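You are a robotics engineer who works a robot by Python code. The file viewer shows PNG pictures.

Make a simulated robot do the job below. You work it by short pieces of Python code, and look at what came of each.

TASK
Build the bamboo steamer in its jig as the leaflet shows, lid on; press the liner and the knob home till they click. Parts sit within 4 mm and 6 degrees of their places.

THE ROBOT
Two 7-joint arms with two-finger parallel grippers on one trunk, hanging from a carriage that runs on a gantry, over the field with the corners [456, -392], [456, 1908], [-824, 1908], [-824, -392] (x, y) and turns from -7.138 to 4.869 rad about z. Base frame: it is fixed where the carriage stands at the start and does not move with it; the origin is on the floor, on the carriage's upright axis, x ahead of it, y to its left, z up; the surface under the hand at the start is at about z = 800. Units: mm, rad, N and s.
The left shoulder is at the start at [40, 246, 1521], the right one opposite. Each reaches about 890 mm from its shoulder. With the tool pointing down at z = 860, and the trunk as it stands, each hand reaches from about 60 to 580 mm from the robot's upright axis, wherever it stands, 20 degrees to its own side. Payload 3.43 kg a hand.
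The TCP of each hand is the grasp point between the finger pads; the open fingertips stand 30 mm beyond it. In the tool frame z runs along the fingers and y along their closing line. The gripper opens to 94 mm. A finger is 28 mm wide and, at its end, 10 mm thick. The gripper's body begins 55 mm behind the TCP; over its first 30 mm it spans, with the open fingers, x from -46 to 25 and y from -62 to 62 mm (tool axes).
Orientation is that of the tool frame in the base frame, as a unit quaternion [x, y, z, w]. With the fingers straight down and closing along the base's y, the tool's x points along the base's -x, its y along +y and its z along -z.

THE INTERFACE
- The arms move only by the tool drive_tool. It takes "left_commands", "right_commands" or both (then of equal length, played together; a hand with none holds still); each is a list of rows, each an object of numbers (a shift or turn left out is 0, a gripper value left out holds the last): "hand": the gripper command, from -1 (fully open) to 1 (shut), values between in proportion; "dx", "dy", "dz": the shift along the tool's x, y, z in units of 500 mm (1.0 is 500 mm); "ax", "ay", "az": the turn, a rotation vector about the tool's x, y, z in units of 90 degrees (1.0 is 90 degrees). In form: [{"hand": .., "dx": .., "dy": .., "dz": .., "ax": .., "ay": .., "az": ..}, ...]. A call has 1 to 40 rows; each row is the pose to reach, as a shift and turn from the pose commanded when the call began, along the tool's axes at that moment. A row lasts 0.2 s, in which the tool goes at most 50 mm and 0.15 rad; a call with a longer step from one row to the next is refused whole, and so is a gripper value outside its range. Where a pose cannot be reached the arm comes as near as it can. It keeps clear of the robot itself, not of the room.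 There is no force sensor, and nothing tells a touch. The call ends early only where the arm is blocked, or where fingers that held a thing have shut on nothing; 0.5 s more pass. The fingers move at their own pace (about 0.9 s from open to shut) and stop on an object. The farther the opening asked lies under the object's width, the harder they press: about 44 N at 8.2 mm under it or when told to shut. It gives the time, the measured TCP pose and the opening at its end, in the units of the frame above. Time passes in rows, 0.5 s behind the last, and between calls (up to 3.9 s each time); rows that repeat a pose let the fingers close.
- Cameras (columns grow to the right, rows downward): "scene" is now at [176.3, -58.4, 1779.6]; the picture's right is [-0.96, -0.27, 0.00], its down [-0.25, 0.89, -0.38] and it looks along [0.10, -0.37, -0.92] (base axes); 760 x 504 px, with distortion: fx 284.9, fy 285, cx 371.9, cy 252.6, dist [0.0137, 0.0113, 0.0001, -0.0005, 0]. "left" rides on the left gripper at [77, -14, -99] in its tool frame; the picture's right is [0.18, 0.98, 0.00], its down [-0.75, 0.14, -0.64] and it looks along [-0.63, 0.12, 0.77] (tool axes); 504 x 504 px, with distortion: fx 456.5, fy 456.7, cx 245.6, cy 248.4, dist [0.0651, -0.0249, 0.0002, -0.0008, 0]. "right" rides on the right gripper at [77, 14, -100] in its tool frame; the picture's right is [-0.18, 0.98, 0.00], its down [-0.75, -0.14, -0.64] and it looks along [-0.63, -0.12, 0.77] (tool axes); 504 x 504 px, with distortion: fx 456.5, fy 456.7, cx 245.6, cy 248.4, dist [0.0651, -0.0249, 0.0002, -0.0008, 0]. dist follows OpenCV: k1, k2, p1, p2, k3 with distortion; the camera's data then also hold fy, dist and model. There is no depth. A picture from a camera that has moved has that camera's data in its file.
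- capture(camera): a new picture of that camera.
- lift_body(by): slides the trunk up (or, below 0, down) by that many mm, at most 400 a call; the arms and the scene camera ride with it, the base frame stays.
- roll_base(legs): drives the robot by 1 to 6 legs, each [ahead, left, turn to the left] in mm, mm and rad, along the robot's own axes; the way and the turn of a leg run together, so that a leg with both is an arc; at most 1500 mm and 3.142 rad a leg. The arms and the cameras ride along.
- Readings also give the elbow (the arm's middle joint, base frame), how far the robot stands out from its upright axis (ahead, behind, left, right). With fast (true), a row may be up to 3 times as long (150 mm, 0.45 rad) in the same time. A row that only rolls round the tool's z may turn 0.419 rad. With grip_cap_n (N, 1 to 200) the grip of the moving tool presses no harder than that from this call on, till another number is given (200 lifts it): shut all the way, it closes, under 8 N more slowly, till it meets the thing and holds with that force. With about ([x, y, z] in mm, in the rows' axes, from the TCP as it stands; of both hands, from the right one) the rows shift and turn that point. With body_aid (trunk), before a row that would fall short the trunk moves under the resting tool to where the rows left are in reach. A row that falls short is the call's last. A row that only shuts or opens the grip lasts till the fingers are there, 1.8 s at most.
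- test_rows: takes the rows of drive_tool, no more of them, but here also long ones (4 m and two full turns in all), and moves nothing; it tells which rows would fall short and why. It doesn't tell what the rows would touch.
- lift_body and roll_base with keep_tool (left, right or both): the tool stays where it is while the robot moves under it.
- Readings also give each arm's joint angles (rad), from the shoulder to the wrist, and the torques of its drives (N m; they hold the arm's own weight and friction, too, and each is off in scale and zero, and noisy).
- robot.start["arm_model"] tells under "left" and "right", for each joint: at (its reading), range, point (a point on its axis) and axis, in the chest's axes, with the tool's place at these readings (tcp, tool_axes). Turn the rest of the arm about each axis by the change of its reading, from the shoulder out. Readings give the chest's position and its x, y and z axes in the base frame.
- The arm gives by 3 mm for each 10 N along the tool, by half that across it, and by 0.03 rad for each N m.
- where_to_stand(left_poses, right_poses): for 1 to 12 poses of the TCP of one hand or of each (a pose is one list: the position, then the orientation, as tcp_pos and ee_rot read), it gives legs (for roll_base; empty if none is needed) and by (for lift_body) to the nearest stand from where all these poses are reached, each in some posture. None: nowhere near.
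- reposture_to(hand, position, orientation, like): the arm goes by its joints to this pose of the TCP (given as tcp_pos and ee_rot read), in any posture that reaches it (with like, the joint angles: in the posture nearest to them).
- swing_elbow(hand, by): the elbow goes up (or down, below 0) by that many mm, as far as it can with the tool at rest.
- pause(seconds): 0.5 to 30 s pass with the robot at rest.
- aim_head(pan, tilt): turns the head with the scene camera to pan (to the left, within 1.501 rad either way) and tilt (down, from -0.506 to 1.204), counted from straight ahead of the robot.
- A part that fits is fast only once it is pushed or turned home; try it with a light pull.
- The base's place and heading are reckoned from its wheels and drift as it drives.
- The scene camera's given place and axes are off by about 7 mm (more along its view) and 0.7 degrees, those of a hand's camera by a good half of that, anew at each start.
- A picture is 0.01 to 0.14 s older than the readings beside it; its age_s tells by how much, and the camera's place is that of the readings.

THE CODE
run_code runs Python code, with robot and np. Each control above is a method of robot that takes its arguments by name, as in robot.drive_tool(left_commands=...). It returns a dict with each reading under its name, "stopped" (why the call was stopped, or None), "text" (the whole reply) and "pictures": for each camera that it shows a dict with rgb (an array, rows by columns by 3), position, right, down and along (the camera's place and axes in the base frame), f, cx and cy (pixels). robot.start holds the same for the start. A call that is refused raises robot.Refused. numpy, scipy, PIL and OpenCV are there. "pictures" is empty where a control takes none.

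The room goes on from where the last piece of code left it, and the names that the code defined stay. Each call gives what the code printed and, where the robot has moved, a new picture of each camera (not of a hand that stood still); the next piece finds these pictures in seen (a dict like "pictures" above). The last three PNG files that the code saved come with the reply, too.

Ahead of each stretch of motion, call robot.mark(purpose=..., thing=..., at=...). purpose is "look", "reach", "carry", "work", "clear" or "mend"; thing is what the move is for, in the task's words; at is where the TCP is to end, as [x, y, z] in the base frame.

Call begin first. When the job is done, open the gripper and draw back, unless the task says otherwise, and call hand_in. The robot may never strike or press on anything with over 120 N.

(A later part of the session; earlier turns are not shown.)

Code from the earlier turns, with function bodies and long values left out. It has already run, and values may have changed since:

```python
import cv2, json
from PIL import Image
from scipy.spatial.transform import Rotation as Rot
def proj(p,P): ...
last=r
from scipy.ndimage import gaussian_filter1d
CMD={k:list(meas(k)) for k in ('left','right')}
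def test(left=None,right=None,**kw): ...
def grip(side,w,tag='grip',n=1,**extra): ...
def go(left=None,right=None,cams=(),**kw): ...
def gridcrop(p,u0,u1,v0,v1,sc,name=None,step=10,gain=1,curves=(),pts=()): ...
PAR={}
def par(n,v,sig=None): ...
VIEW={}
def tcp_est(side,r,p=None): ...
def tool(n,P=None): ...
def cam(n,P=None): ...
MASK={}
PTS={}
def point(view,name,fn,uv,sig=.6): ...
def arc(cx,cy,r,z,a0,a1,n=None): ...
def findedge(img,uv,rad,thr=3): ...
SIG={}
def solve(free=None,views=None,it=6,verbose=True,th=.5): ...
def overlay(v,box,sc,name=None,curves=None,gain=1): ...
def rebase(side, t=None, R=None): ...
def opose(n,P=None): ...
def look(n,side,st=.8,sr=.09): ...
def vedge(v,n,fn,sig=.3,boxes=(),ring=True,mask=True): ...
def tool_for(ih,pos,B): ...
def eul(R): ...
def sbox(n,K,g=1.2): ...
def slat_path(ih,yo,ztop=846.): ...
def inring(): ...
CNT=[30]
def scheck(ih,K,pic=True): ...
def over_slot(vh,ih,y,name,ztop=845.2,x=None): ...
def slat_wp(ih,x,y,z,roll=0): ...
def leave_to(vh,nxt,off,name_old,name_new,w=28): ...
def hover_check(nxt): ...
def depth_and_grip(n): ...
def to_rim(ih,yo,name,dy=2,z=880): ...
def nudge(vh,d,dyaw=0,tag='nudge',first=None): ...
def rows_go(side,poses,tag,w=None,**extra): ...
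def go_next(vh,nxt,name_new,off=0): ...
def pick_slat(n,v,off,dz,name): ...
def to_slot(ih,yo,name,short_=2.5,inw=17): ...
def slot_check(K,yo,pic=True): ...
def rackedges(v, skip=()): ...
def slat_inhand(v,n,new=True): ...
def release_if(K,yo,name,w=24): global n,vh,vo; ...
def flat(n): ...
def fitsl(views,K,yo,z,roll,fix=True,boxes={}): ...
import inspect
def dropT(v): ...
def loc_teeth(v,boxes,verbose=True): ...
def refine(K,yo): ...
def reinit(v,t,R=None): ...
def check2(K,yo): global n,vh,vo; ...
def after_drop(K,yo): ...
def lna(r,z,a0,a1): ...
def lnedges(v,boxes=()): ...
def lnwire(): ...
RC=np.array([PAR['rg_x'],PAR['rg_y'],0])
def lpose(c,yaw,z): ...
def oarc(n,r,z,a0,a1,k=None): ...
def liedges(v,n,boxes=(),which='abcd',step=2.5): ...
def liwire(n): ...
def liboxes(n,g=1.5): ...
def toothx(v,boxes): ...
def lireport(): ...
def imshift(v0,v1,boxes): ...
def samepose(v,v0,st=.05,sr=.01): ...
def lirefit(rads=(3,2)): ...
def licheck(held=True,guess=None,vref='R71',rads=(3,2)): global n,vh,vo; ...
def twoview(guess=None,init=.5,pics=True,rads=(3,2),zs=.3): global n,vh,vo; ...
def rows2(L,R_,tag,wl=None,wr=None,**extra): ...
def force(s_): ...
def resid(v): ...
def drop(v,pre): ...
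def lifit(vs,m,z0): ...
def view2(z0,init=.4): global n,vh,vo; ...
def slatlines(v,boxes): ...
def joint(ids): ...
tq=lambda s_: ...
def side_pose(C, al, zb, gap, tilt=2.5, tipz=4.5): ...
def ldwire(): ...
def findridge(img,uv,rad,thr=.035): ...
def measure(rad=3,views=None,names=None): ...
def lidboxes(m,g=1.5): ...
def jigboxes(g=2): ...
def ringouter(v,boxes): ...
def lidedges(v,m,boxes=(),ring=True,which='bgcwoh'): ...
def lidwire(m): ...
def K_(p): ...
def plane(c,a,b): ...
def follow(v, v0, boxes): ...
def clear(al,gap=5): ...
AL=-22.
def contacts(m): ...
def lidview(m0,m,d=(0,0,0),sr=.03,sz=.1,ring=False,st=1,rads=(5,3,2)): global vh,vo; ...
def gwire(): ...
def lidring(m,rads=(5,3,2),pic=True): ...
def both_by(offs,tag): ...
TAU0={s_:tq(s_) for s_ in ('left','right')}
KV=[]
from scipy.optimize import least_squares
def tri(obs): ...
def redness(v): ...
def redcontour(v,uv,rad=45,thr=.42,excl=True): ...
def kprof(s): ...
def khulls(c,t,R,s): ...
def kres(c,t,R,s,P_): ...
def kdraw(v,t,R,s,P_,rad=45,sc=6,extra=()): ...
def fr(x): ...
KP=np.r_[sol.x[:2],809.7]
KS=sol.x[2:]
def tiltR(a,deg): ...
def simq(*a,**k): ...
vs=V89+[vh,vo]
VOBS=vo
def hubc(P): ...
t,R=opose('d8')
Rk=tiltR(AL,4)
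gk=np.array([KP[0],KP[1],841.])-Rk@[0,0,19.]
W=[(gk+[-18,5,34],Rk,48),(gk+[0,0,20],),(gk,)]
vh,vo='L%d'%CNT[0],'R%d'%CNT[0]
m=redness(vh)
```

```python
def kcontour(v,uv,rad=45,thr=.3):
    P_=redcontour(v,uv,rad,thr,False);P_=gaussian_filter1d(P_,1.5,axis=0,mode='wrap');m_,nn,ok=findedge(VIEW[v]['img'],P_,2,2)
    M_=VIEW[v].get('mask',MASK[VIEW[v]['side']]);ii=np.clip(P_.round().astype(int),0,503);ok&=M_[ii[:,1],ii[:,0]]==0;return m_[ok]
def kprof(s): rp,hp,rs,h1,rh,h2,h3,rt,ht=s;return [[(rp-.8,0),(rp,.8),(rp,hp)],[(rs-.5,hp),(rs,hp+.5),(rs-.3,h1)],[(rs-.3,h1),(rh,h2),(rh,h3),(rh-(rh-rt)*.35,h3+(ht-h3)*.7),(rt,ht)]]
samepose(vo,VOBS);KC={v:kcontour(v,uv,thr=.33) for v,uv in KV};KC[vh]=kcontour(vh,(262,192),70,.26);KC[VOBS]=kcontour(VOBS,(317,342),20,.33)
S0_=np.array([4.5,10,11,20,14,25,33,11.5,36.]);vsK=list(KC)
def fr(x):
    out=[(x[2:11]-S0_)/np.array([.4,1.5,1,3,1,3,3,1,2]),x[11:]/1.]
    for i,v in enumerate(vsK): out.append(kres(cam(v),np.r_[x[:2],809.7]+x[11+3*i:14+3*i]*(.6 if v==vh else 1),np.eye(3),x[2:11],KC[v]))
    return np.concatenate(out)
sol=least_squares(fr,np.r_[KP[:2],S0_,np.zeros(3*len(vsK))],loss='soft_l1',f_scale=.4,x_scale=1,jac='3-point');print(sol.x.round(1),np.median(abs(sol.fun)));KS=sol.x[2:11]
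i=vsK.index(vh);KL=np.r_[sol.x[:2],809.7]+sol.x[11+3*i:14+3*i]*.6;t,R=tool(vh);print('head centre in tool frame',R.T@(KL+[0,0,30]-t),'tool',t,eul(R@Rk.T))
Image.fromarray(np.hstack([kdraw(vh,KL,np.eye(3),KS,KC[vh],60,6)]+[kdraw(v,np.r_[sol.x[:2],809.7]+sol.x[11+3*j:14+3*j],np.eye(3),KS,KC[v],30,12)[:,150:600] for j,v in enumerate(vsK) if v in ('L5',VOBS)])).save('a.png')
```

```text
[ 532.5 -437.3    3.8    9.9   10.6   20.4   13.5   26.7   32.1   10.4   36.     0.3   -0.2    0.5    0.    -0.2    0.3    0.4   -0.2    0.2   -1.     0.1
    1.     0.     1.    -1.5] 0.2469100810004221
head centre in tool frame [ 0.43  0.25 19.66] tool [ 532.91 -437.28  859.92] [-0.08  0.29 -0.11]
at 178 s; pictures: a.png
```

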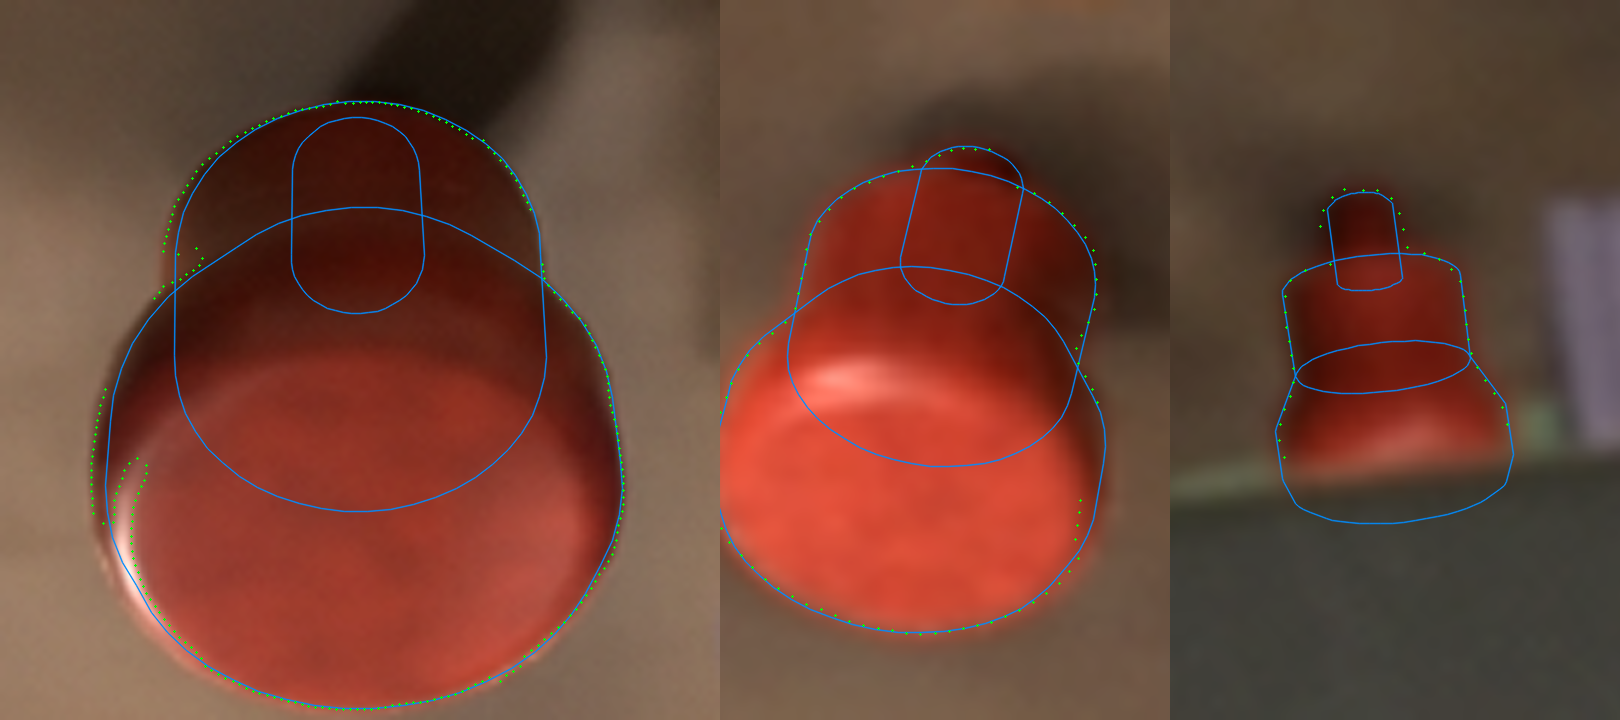

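```python
rebase('left',*tool(vh));VK0=vh
grip('left',0,tag='grip knob')
```

```text
left tcp [ 533.2 -437.2  859.9] err [ 0.3  0.1 -0. ] rot err deg [-0.07 -0.06  0.09] w 26.0 
   q [0.265, 0.871, -0.841, 0.99, -0.853, -0.257, -0.663] tau [8.77, 13.98, 4.82, -0.09, -0.52, -0.06, -0.06] elbow [545.4, -233.2, 1319.1]
t 178.8 chest [56.9, -98.8, 1540.3] stopped None
LOG 101 grip knob []
at 179 s; pictures: scene, left
```

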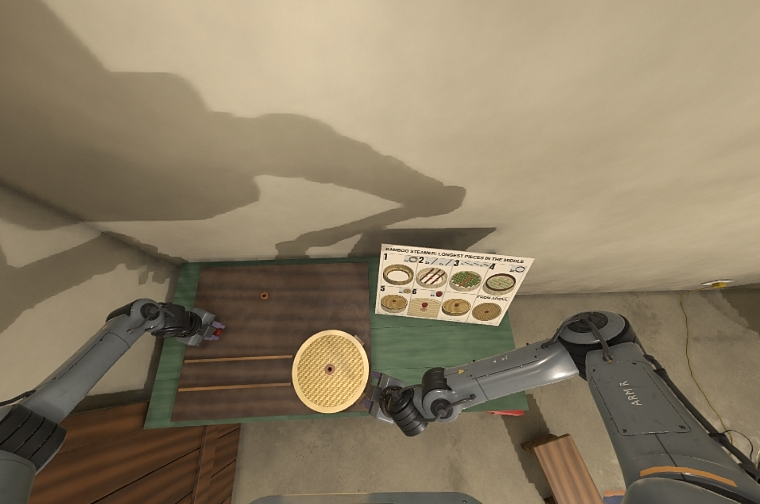

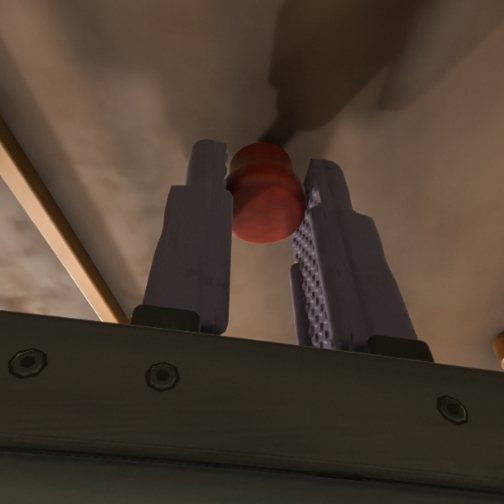

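```python
def ksil(c,t,R,s,step=2.):
    Hs=khulls(c,t,R,s);runs=[]
    for j,(h,uv) in enumerate(Hs):
        V=uv[h.vertices];V=np.r_[V,V[:1]];L=np.r_[0,np.cumsum(np.linalg.norm(np.diff(V,axis=0),axis=1))];ss=np.arange(0,L[-1],step);Q=np.c_[np.interp(ss,L,V[:,0]),np.interp(ss,L,V[:,1])]
        ok=np.min([(Q@g.equations[:,:2].T+g.equations[:,2]).max(1) for k,(g,_) in enumerate(Hs) if k!=j],0)>.8;runs.append((Q,ok))
    return runs
def kmeasure(v,t,R,s,rad=3,keep=None,step=2.):
    out=[]
    for Q,vis in ksil(cam(v),t,R,s,step):
        m_,nn,ok=findedge(VIEW[v]['img'],Q,rad,2);M_=VIEW[v].get('mask',MASK[VIEW[v]['side']]);ii=np.clip(Q.round().astype(int),0,503);ok&=vis&(M_[ii[:,1],ii[:,0]]==0)
        if keep: ok&=keep(Q)
        out.append(m_[ok])
    return np.vstack(out)
x=sol.x.copy();x[6]=13.9;x[4]=10.9;x[2]=4.4
for it in range(2):
    for j,v in enumerate(vsK): KC[v]=kmeasure(v,np.r_[x[:2],809.7]+x[11+3*j:14+3*j]*(.6 if v==vh else 1),np.eye(3),x[2:11],3 if it==0 else 2)
    x=least_squares(fr,x,loss='cauchy',f_scale=.5,jac='3-point').x
KS=x[2:11];KL=np.r_[x[:2],809.7]+x[11+3*i:14+3*i]*.6;print(x[:11].round(1));t,R=tool(VK0);IK=(R.T@(KL-t),R.T);print('peg end in tool frame before',IK[0])
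CNT[0]+=1;vh,vo='L%d'%CNT[0],'R%d'%CNT[0]
look(vh,'left');samepose(vh,VK0);print('picture shift',imshift(VK0,vh,[(0,80,140,290)]))
def kfit(obs,t,R,st=3,sr=6,rads=(5,3,2),sz=None):
    y=np.zeros(5);pose=lambda y:(t+R@[0,0,30]+y[:3]-(Rot.from_rotvec(np.radians([y[3],y[4],0])).as_matrix()@R)@[0,0,30],Rot.from_rotvec(np.radians([y[3],y[4],0])).as_matrix()@R)
    for rad in rads:
        Pn={v:kmeasure(v,*pose(y),KS,rad,keep) for v,keep in obs}
        s_=least_squares(lambda y:np.concatenate([kres(cam(v),*pose(y),KS,Pn[v]) for v in Pn]+[y/np.array([st,st,sz or st,sr,sr])*.5]),y,loss='cauchy',f_scale=.5,jac='3-point');y=s_.x
    print('fit',np.median(abs(s_.fun)).round(2),{v:len(p) for v,p in Pn.items()},'sig',(np.sqrt(np.diag(np.linalg.inv(s_.jac.T@s_.jac)))*.5).round(2));return (*pose(y),Pn)
tk,Rk_,Pn=kfit([(vh,None)],KL,np.eye(3),sz=.4);print('moved',tk-KL,'tilt',np.degrees(Rk_[:2,2]));IK=(R.T@(tk-t),R.T@Rk_);print(IK[0])
Image.fromarray(np.hstack([kdraw(VK0,KL,np.eye(3),KS,KC[VK0],60,6),kdraw(vh,tk,Rk_,KS,Pn[vh],60,6)])).save('a.png')
```

```text
[ 532.7 -437.1    4.3   10.4   10.8   20.6   13.7   26.9   32.4   10.9   34.8]
peg end in tool frame before [ 3.15 -0.32 48.45]
L92 tcp by picture [ 533.03 -437.69  860.07] last [ 533.5  -437.91  859.55]
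picture shift [[0.25999999046325684, 0.25999999046325684, 1.0]]
fit 0.11 {'L92': 67} sig [0.48 0.16 0.36 0.64 1.25]
moved [-0.22  0.02 -0.35] tilt [-0.61 -0.67]
[ 2.96 -0.26 48.82]
at 179 s; pictures: a.png
```

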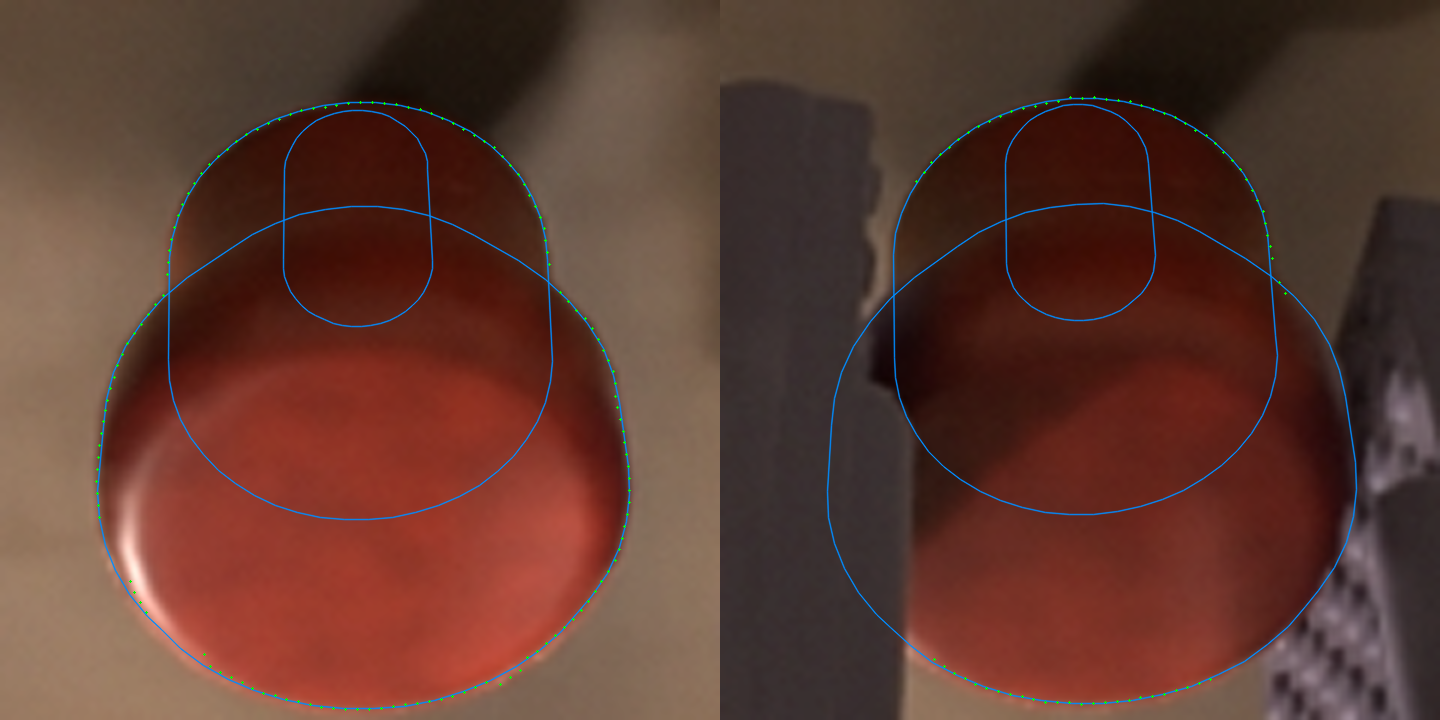

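```python
t,R=tool(VK0);IK=(np.array([3.1,-.3,49.5]),R.T);HUB=hubc(PAR);p0=CMD['left'][0]
pe,Re=tool_for(IK,HUB+[0,0,4.5],np.eye(3));print(pe)
W=[(p0+[0,0,24],),([310,-361,944],),(pe+[14,-5,9],),(pe+[0,0,5],),(pe,Re)]
print(simq('left',W,blend=7)[1]);test(left=W,blend=7,v0=12,v1=5)
robot.mark(purpose='carry',thing='the knob',at=(pe-[0,0,14.5]).tolist())
go(left=W,blend=7,v0=12,v1=5,tag='knob over hub')
```

```text
[ 158.22 -307.86  947.88]
worst margin 0.30 j5 err 0.0 max elbow x 569
14 rows
every row is in reach
left tcp [ 158.7 -311.1  947. ] err [ 0.5 -3.2 -0.9] rot err deg [-0.07 -0.06  0.09] w 26.0 
   q [0.093, 0.559, -0.983, 1.822, -1.107, -1.082, 0.187] tau [5.07, 1.2, 3.09, 5.7, -0.5, -0.08, 0.0] elbow [459.2, -192.5, 1245.0]
t 182.0 chest [57.0, -98.8, 1540.3] stopped None
LOG 102 knob over hub []
at 182 s; pictures: scene, left
```

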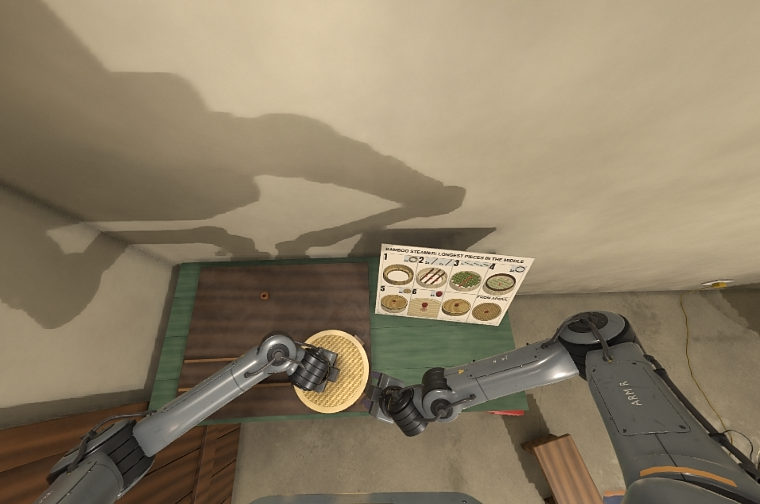

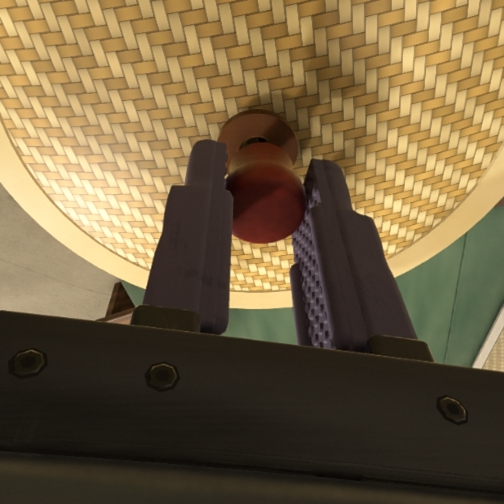

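```python
def hubviews(m='d8'):
    global vh,vo
    CNT[0]+=1;vh,vo='L%d'%CNT[0],'R%d'%CNT[0]
    look(vh,'left',1.3,.1);look(vo,'right');VIEW[vh]['t']=tcp_est('left',last)[0]*.7+VIEW[vh]['t']*.3+[-.6,.5,.3]
    samepose(vo,VOBS,.5,.04);ringouter(vo,lidboxes(m))
    for rad in (4,2): measure(rad,[vo]);solve(free=[vo+'_'],views=[vo],verbose=False)
    print('right moved',tool(vo)[0]-tool(VOBS)[0])
def hubw(): return [arc(HUB[0],HUB[1],r_,HUB[2],0,360,60) for r_ in (15.3,6.3,4.8)]
hubviews();t,R=tool(vh);tk,Rk_=t+R@IK[0],R@IK[1]
Image.fromarray(np.hstack([kdraw(v,tk,Rk_,KS,np.zeros((0,2)),rad,sc,hubw()) for v,rad,sc in ((vh,75,6),(vo,50,9))])).save('a.png')
```

```text
L93 tcp by picture [ 158.18 -309.21  946.73] last [ 159.62 -310.55  946.27]
R93 tcp by picture [  32.25 -253.98  954.61] last [  31.06 -253.42  953.99]
right moved [-0.44 -0.03 -0.18]
at 182 s; pictures: a.png
```

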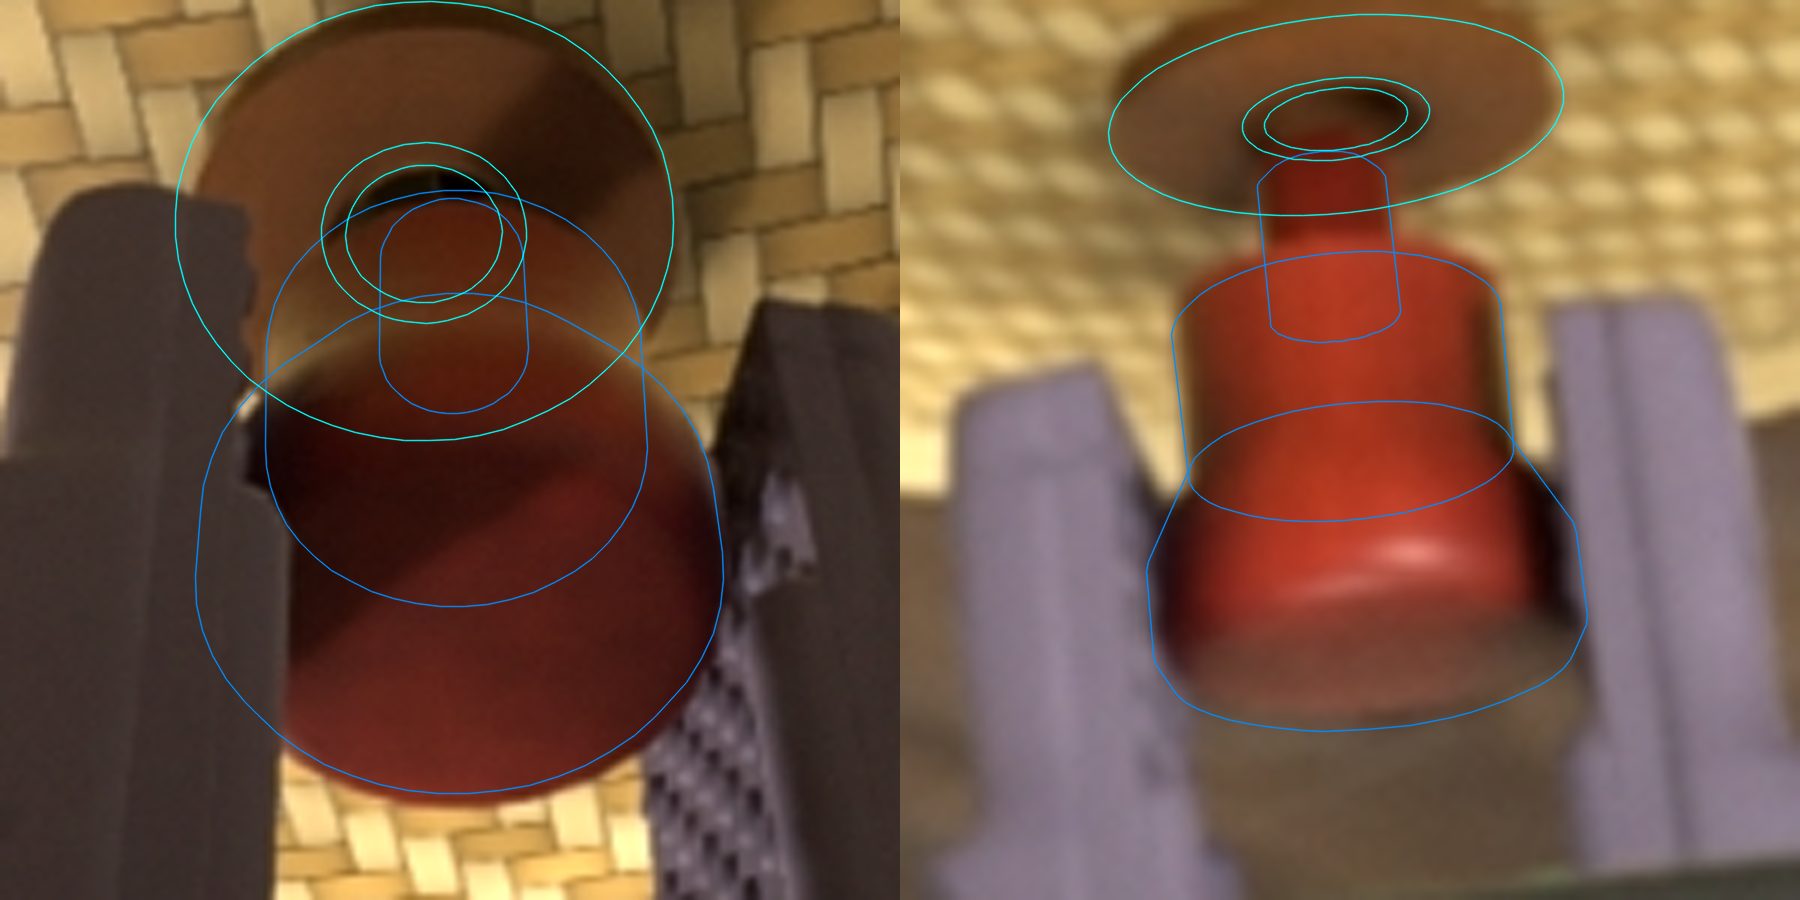

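```python
def kcheck(tk=None,first=False):
    global HUB
    t,R=tool(vh);kb=[(t+R@IK[0],R@IK[1],np.array([-12,-12,9]),np.array([12,12,37]))]
    lidedges(vh,'d8',ring=False,which='o');vedge(vh,'d8hn',oarc('d8','lm_rh','lm_hh',AL-100,AL+100,40),.5,kb,False)
    for rad in (4,3,2): measure(rad,[vh]);solve(free=[vh+'_'],views=[vh],verbose=False)
    resid(vh);t,R=tool(vh);print('tool',t,'vs cmd',(t-CMD['left'][0]).round(2),'vs reading',(t-tcp_est('left',last)[0]).round(2),[float(round(SIG[vh+'_t'+a],2)) for a in 'xyz'])
    print('peg end from hub by own camera',(t+R@IK[0]-HUB).round(2))
    tk,Rk_,Pn=kfit([(vh,None),(vo,None)],t+R@IK[0] if tk is None else tk,R@IK[1],rads=(4,3,2))
    print('peg end from hub by both',(tk-HUB).round(2),'tilt',np.degrees(Rk_[:2,2]).round(1),'in hand',(R.T@(tk-t)).round(2))
    Image.fromarray(np.hstack([kdraw(v,tk,Rk_,KS,Pn[v],rad,sc,hubw()) for v,rad,sc in ((vh,90,5),(vo,50,9))])).save('a.png');return tk,Rk_
tk,Rk_=kcheck();Image.fromarray(overlay(vh,(0,504,80,340),2.5)).save('b.png')
```

```text
d8o#0 27 -0.2; d8hn#0 27 -0.3; 
tool [ 157.29 -308.88  943.83] vs cmd [-0.93 -1.02 -4.05] vs reading [-2.32  1.67 -2.44] [0.22, 0.18, 0.33]
peg end from hub by own camera [-0.86 -1.02  0.45]
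fit 0.18 {'L93': 61, 'R93': 91} sig [0.12 0.09 0.06 0.35 0.46]
peg end from hub by both [-0.77 -1.06  2.62] tilt [ 1.7 -0.9] in hand [ 3.04 -0.3  47.33]
at 182 s; pictures: a.png, b.png
```

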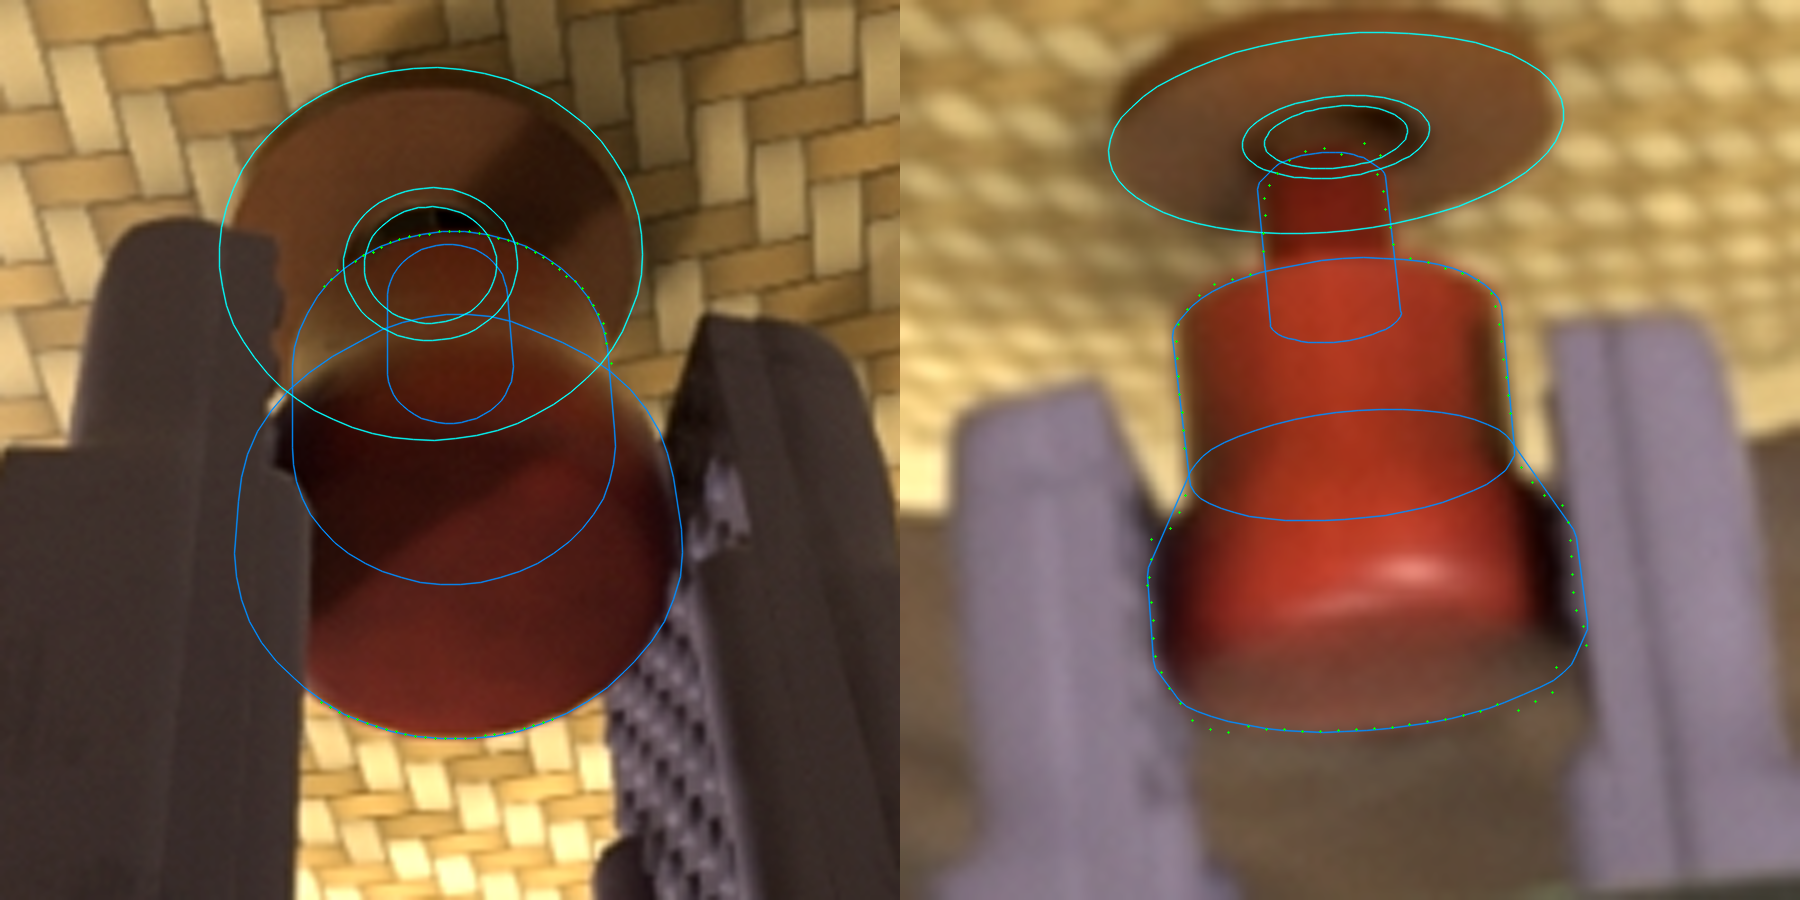

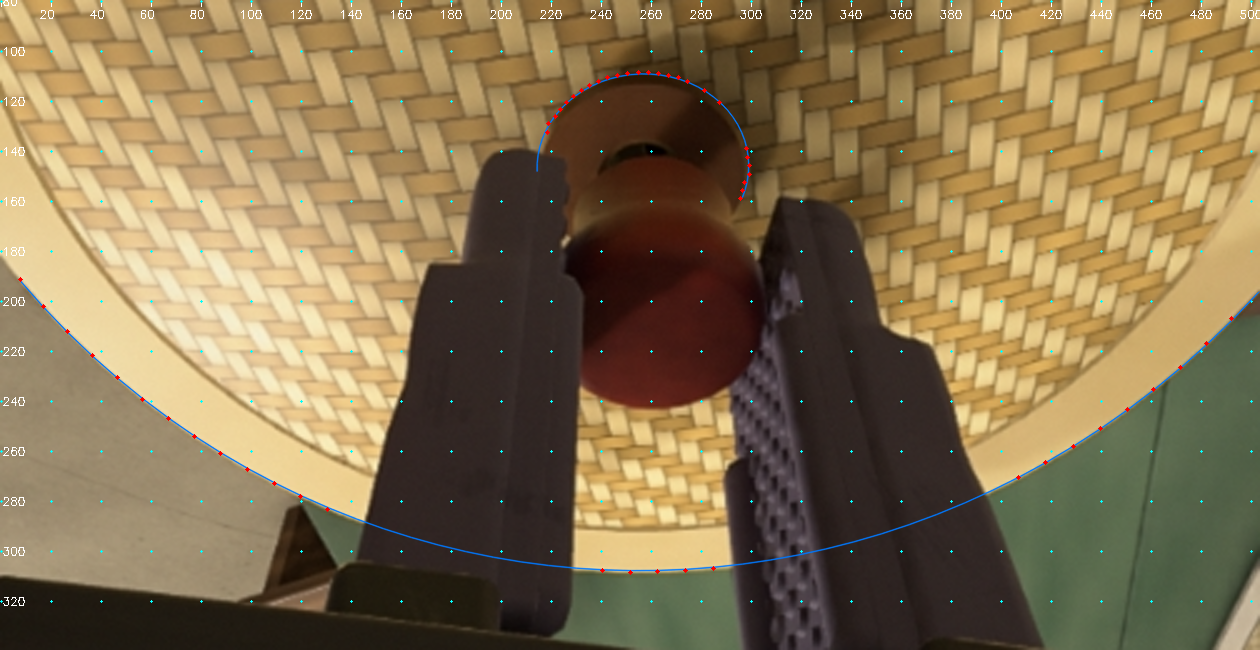

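```python
par('lf_z',PAR['lm_hh']-2.6,.4)
def kcheck(tk=None,hub=True):
    t,R=tool(vh);kb=[(t+R@IK[0],R@IK[1],np.array([-12,-12,9]),np.array([12,12,37]))]
    lidedges(vh,'d8',ring=False,which='o');drop(vh,'d8hn');vedge(vh,'d8hf',oarc('d8','lm_rh','lf_z',AL-70,AL+70,30),.5,kb,False)
    for rad in (4,3): measure(rad,[vh]);solve(free=[vh+'_'],views=[vh],verbose=False)
    vedge(vh,'d8hn',oarc('d8','lm_rh','lm_hh',AL-40,AL+40,16),.7,kb,False);measure(2,[vh]);solve(free=[vh+'_','lf_'],views=[vh],verbose=False)
    resid(vh);t,R=tool(vh);print('tool',t,'vs cmd',(t-CMD['left'][0]).round(2),'vs reading',(t-tcp_est('left',last)[0]).round(2),[float(round(SIG[vh+'_t'+a],2)) for a in 'xyz'],'boss',round(PAR['lm_hh']-PAR['lf_z'],2))
    print('peg end from hub by own camera',(t+R@IK[0]-HUB).round(2))
    tk,Rk_,Pn=kfit([(vh,None),(vo,None)],t+R@IK[0] if tk is None else tk,R@IK[1],rads=(4,3,2))
    print('peg end from hub by both',(tk-HUB).round(2),'tilt',np.degrees(Rk_[:2,2]).round(1),'in hand',(R.T@(tk-t)).round(2))
    Image.fromarray(np.hstack([kdraw(v,tk,Rk_,KS,Pn[v],rad,sc,hubw()) for v,rad,sc in ((vh,90,5),(vo,50,9))])).save('a.png');return tk,Rk_
PAR[vh+'_tz']+=2;PAR[vh+'_tx']+=.5
tk,Rk_=kcheck()
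```

```text
d8o#0 26 -0.5; d8hf#0 17 0.2; d8hn#0 7 -0.7; 
tool [ 157.86 -308.17  944.  ] vs cmd [-0.36 -0.31 -3.88] vs reading [-1.75  2.38 -2.27] [0.23, 0.16, 0.33] boss 2.22
peg end from hub by own camera [-0.33 -0.42  0.62]
fit 0.47 {'L93': 63, 'R93': 89} sig [0.15 0.13 0.07 0.46 0.65]
peg end from hub by both [-0.23 -0.23  2.54] tilt [ 0.9 -2.3] in hand [ 2.98 -0.51 47.58]
at 182 s; pictures: a.png
```

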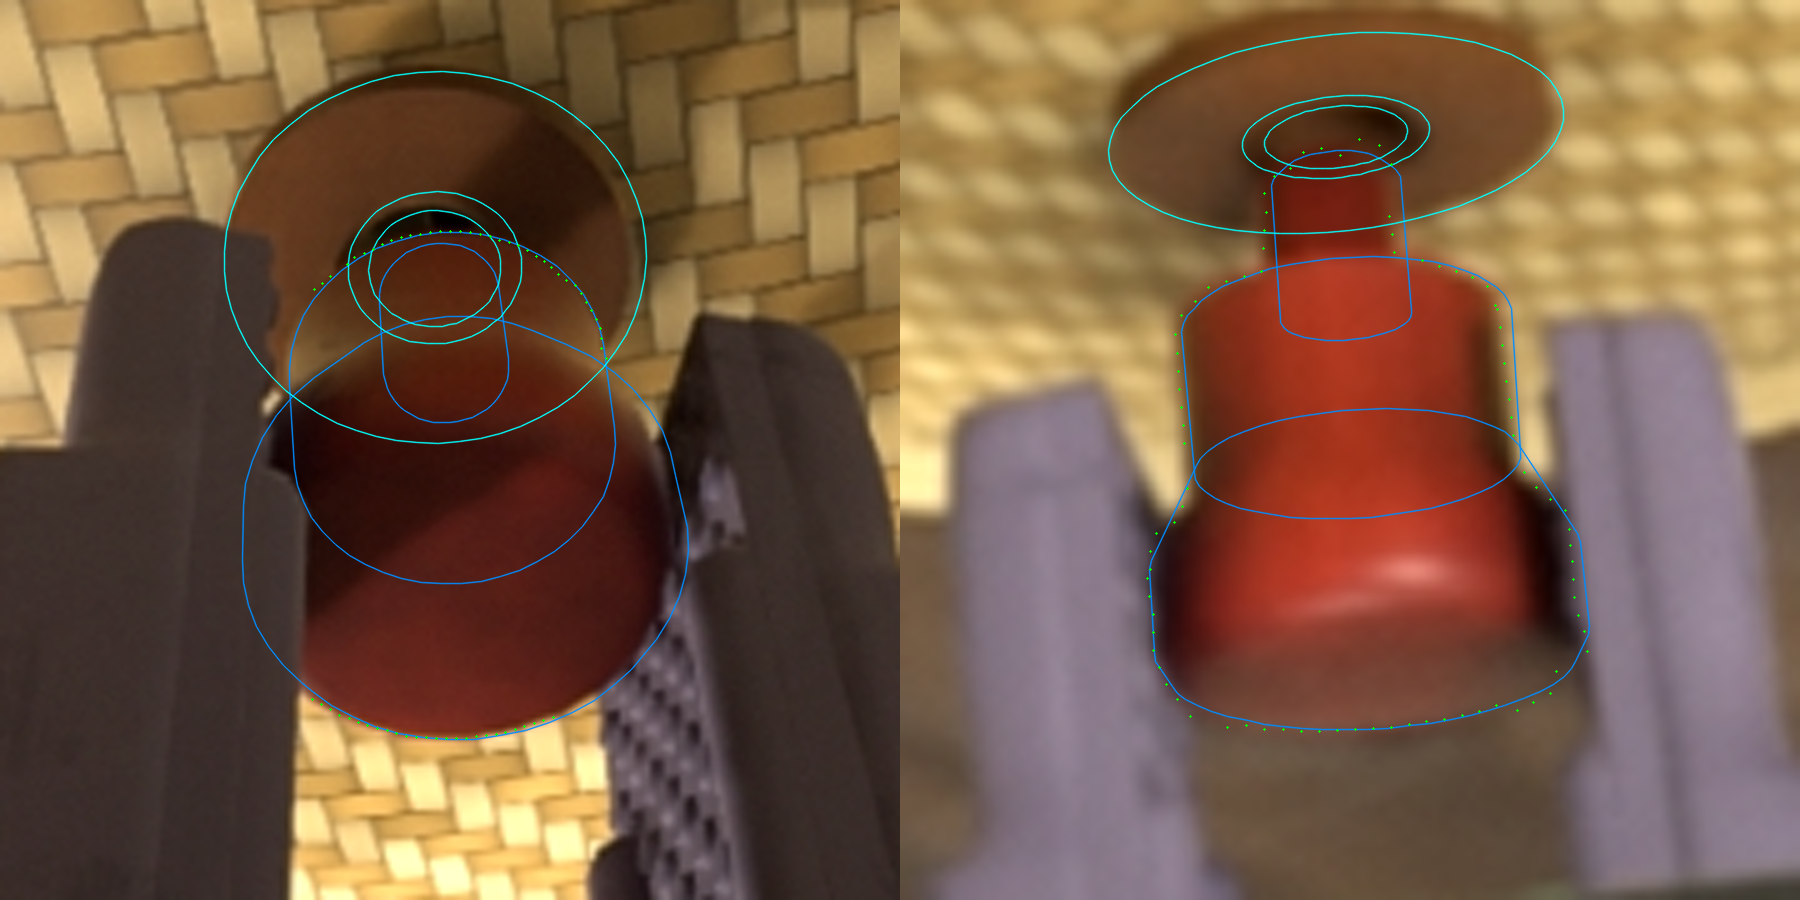

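```python
def kseed(uv):
    reinit(vh,VIEW[vh]['t']);X=oarc('d8','lm_rh','lm_hh',AL-60,AL+60,241)(PAR);q=proj(cam(vh),X);Xn=X[q[:,1].argmin()]
    point(vh,'seed',lambda P:Xn,uv,.3);solve(free=[vh+'_'],views=[vh],verbose=False);lidedges(vh,'d8',ring=False,which='o')
    for rad in (6,3): measure(rad,[vh]);solve(free=[vh+'_'],views=[vh],verbose=False)
    PTS.pop((vh,'seed'));print('seeded',tool(vh)[0])
PAR['lf_z']=PAR['lm_hh']-2.8
src=inspect.getsource(kcheck).replace('for rad in (4,3): measure','for rad in (2,2): measure');exec(src)
kseed((256.4,112.3));tk,Rk_=kcheck()
```

```text
seeded [ 158.84 -309.4   944.62]
d8o#0 26 -0.1; d8hf#0 25 -0.1; d8hn#0 14 0.1; 
tool [ 159.15 -309.32  944.77] vs cmd [ 0.92 -1.46 -3.11] vs reading [-0.47  1.22 -1.5 ] [0.23, 0.18, 0.33] boss 2.88
peg end from hub by own camera [ 0.95 -1.44  1.39]
fit 0.25 {'L93': 60, 'R93': 90} sig [0.14 0.09 0.08 0.36 0.6 ]
peg end from hub by both [ 1.02 -1.71  2.2 ] tilt [-1.2  0.1] in hand [ 3.2  -0.08 48.68]
at 182 s; pictures: a.png
```

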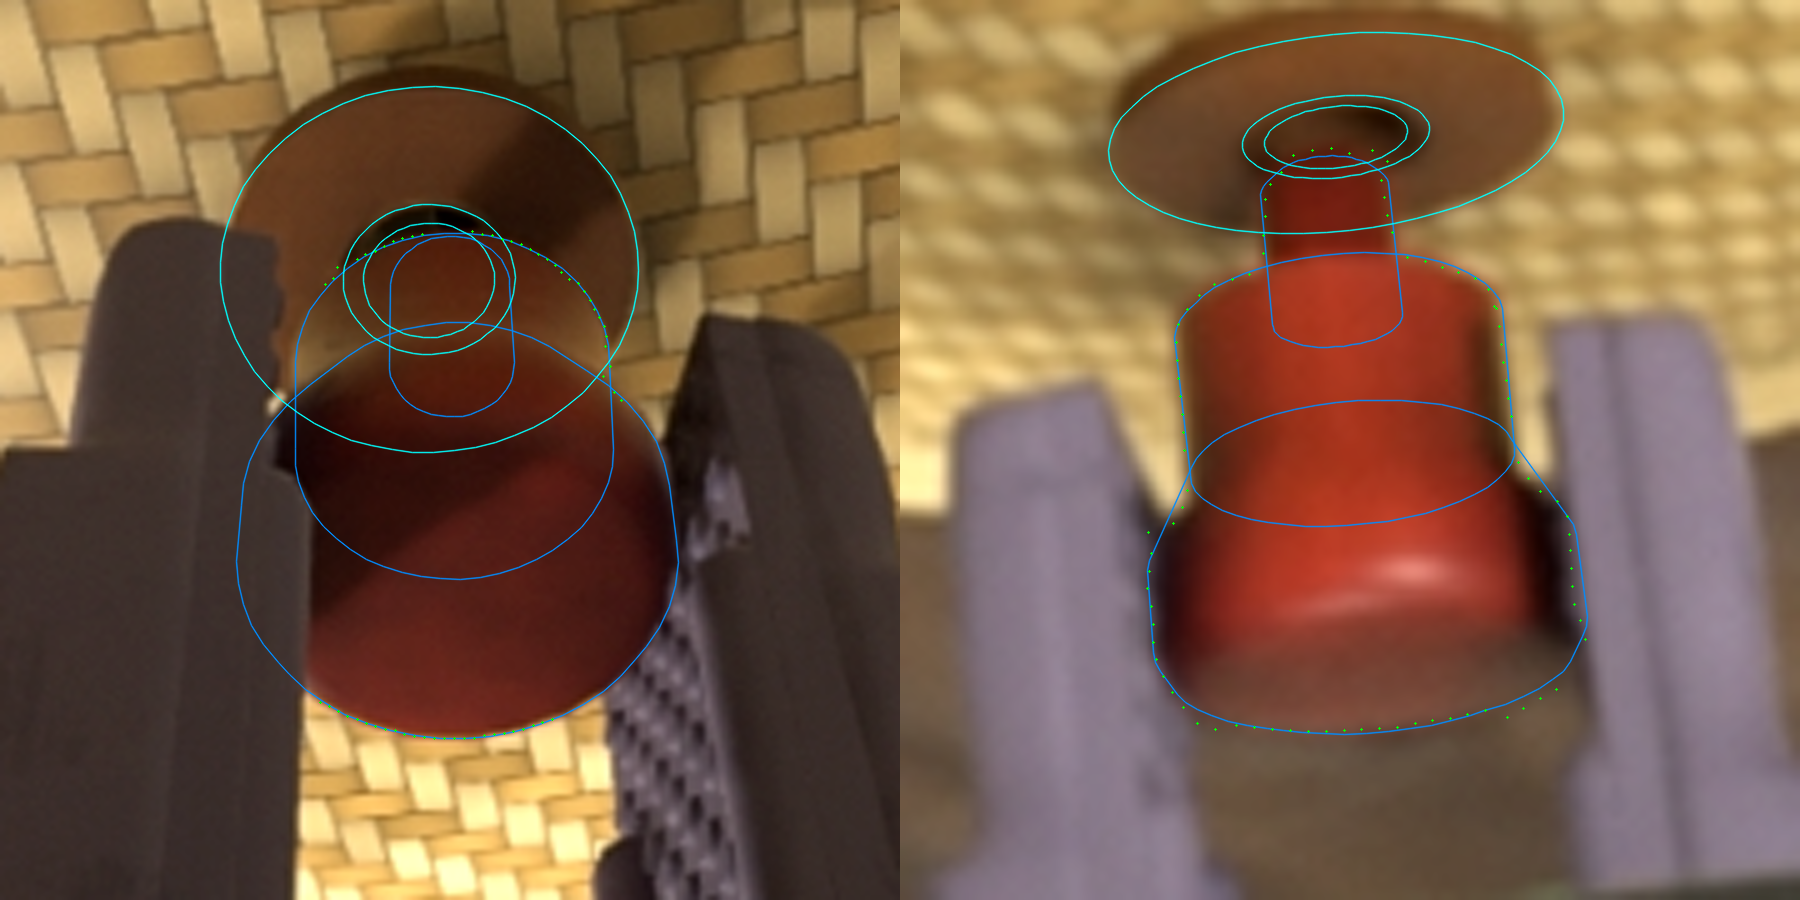

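```python
IK=(np.array([3.15,-.15,49.0]),IK[1]);rebase('left',*tool(vh));p0,R0c=CMD['left'];d=np.array([-.75,1.2,0]);TAU0['left']=tq('left')
rows_go('left',[(p0+d+[0,0,z],R0c) for z in (-1,-3.5,-6)],'peg in mouth');print(force('left'))
```

```text
left tcp [ 157.7 -306.7  940.1] err [-0.7  1.4  1.3] rot err deg [-0.09 -0.02  0.13] w 26.0 
   q [0.094, 0.562, -1.002, 1.806, -1.059, -1.075, 0.154] tau [5.3, 2.34, 2.67, 5.84, -0.36, 0.09, -0.05] elbow [458.0, -193.2, 1244.1]
t 182.9 chest [57.0, -98.7, 1540.3] stopped None
LOG 103 peg in mouth []
[-0.61 -0.06 -0.9 ]
at 183 s; pictures: scene, left
```

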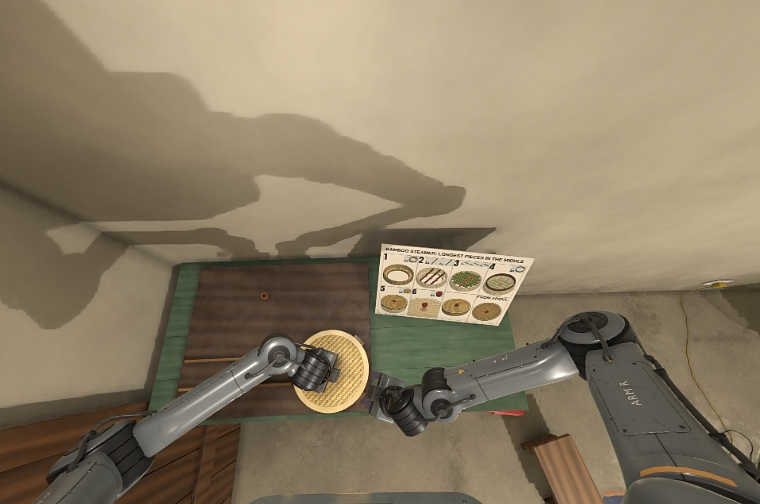

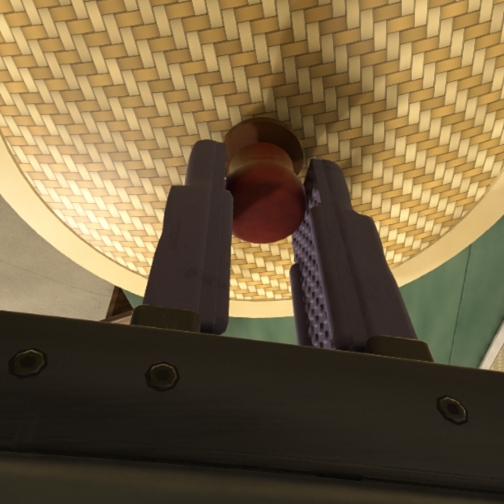

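```python
def kview():
    hubviews();VIEW[vh]['t']=tcp_est('left',last)[0]+[-.47,1.22,-1.5]
    t,R=tool(vh);kb=[(t+R@IK[0],R@IK[1],np.array([-12,-12,9]),np.array([12,12,37]))];lidedges(vh,'d8',ring=False,which='o')
    for rad in (5,3): measure(rad,[vh]);solve(free=[vh+'_'],views=[vh],verbose=False)
kview();tk,Rk_=kcheck()
```

```text
L94 tcp by picture [ 159.41 -306.99  940.29] last [ 158.82 -307.39  939.49]
R94 tcp by picture [  32.15 -253.89  954.51] last [  30.98 -253.37  954.  ]
right moved [-0.5  -0.05 -0.22]
d8o#0 25 0.0; d8hf#0 21 -0.1; d8hn#0 14 0.4; 
tool [ 158.98 -307.58  938.19] vs cmd [ 0.58  0.54 -0.58] vs reading [ 0.15 -0.19 -1.31] [0.23, 0.18, 0.33] boss 3.0
peg end from hub by own camera [ 0.79  0.07 -4.7 ]
fit 0.37 {'L94': 67, 'R94': 84} sig [0.13 0.11 0.08 0.4  0.62]
peg end from hub by both [ 0.48  0.21 -4.55] tilt [-0.4 -0.9] in hand [ 2.8  -0.16 48.88]
at 183 s; pictures: a.png
```

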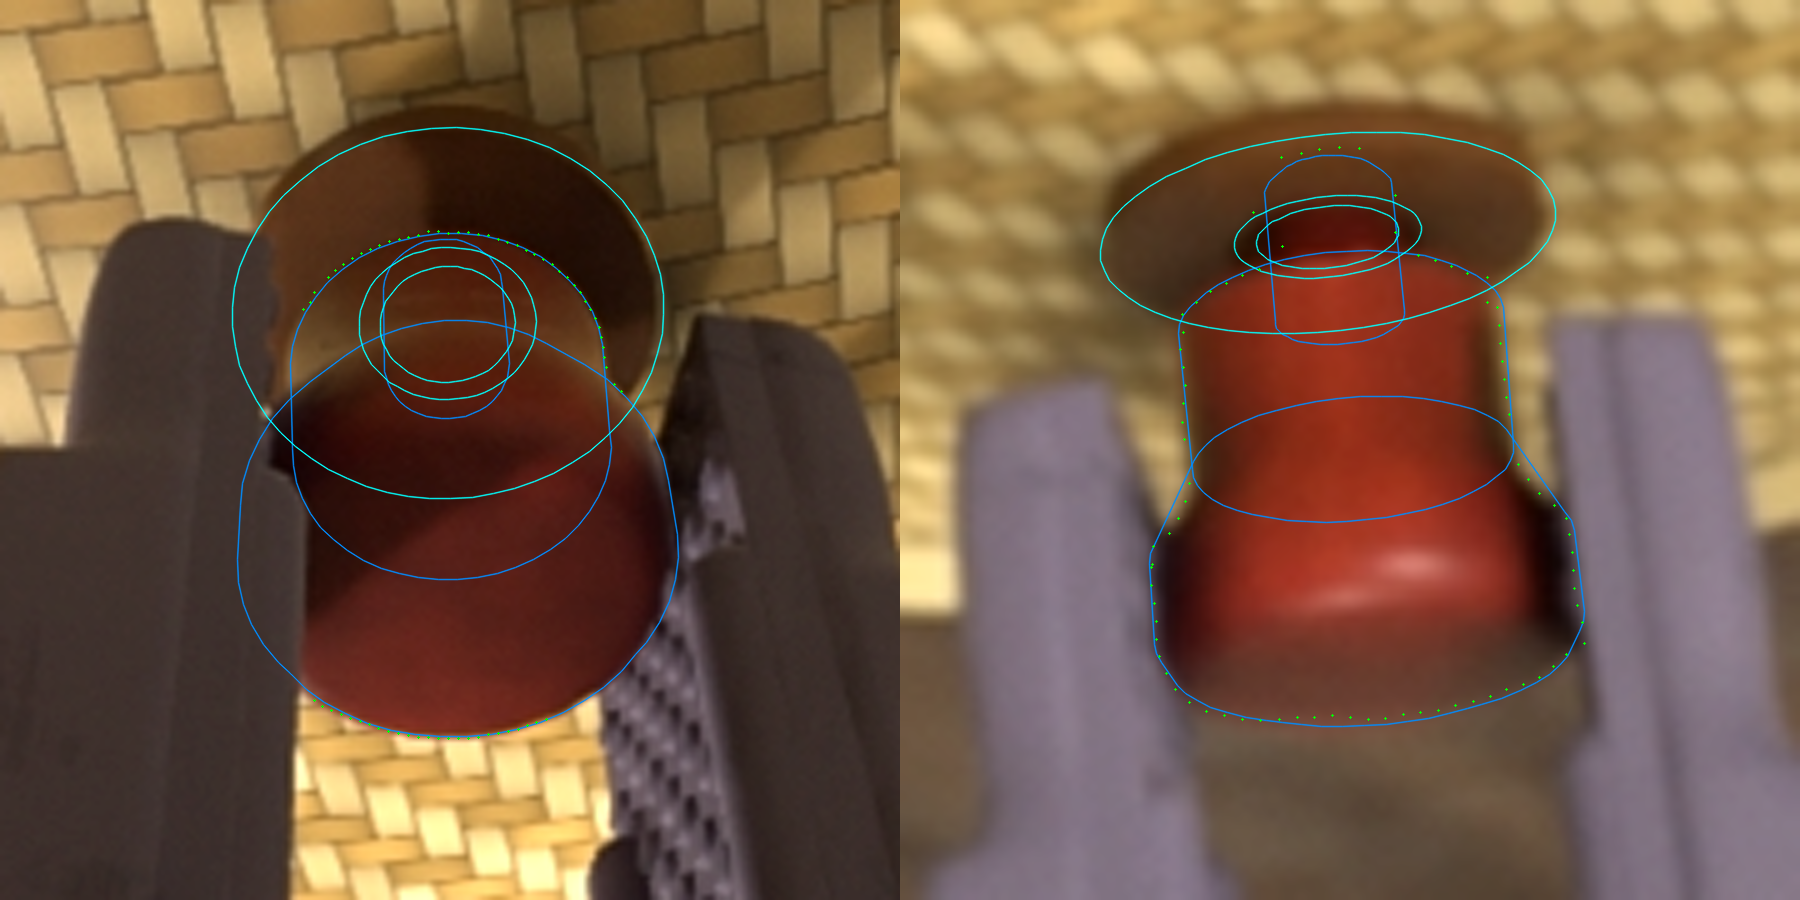

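```python
rebase('left',*tool(vh));p0,R0c=CMD['left'];d=np.array([-.3,-.1,0]);TAU0['left']=tq('left');PK=p0+d
robot.mark(purpose='work',thing='the knob',at=(PK+[0,0,-5.6]).tolist())
rows_go('left',[(PK+[0,0,z],R0c) for z in (-2.5,-5.5,-9,-12,-14.6)],'press knob');print(force('left'))
```

```text
left tcp [ 158.  -307.6  932.1] err [-0.7  0.1  8.5] rot err deg [-0.1   0.21 -0.06] w 26.0 
   q [0.099, 0.567, -1.026, 1.791, -1.0, -1.065, 0.112] tau [2.7, 3.48, 2.3, -0.34, 0.14, -0.25, -0.02] elbow [459.8, -193.5, 1242.8]
t 184.2 chest [57.4, -98.7, 1540.7] stopped None
LOG 104 press knob []
[ -1.76  -3.16 -22.18]
at 184 s; pictures: scene, left
```

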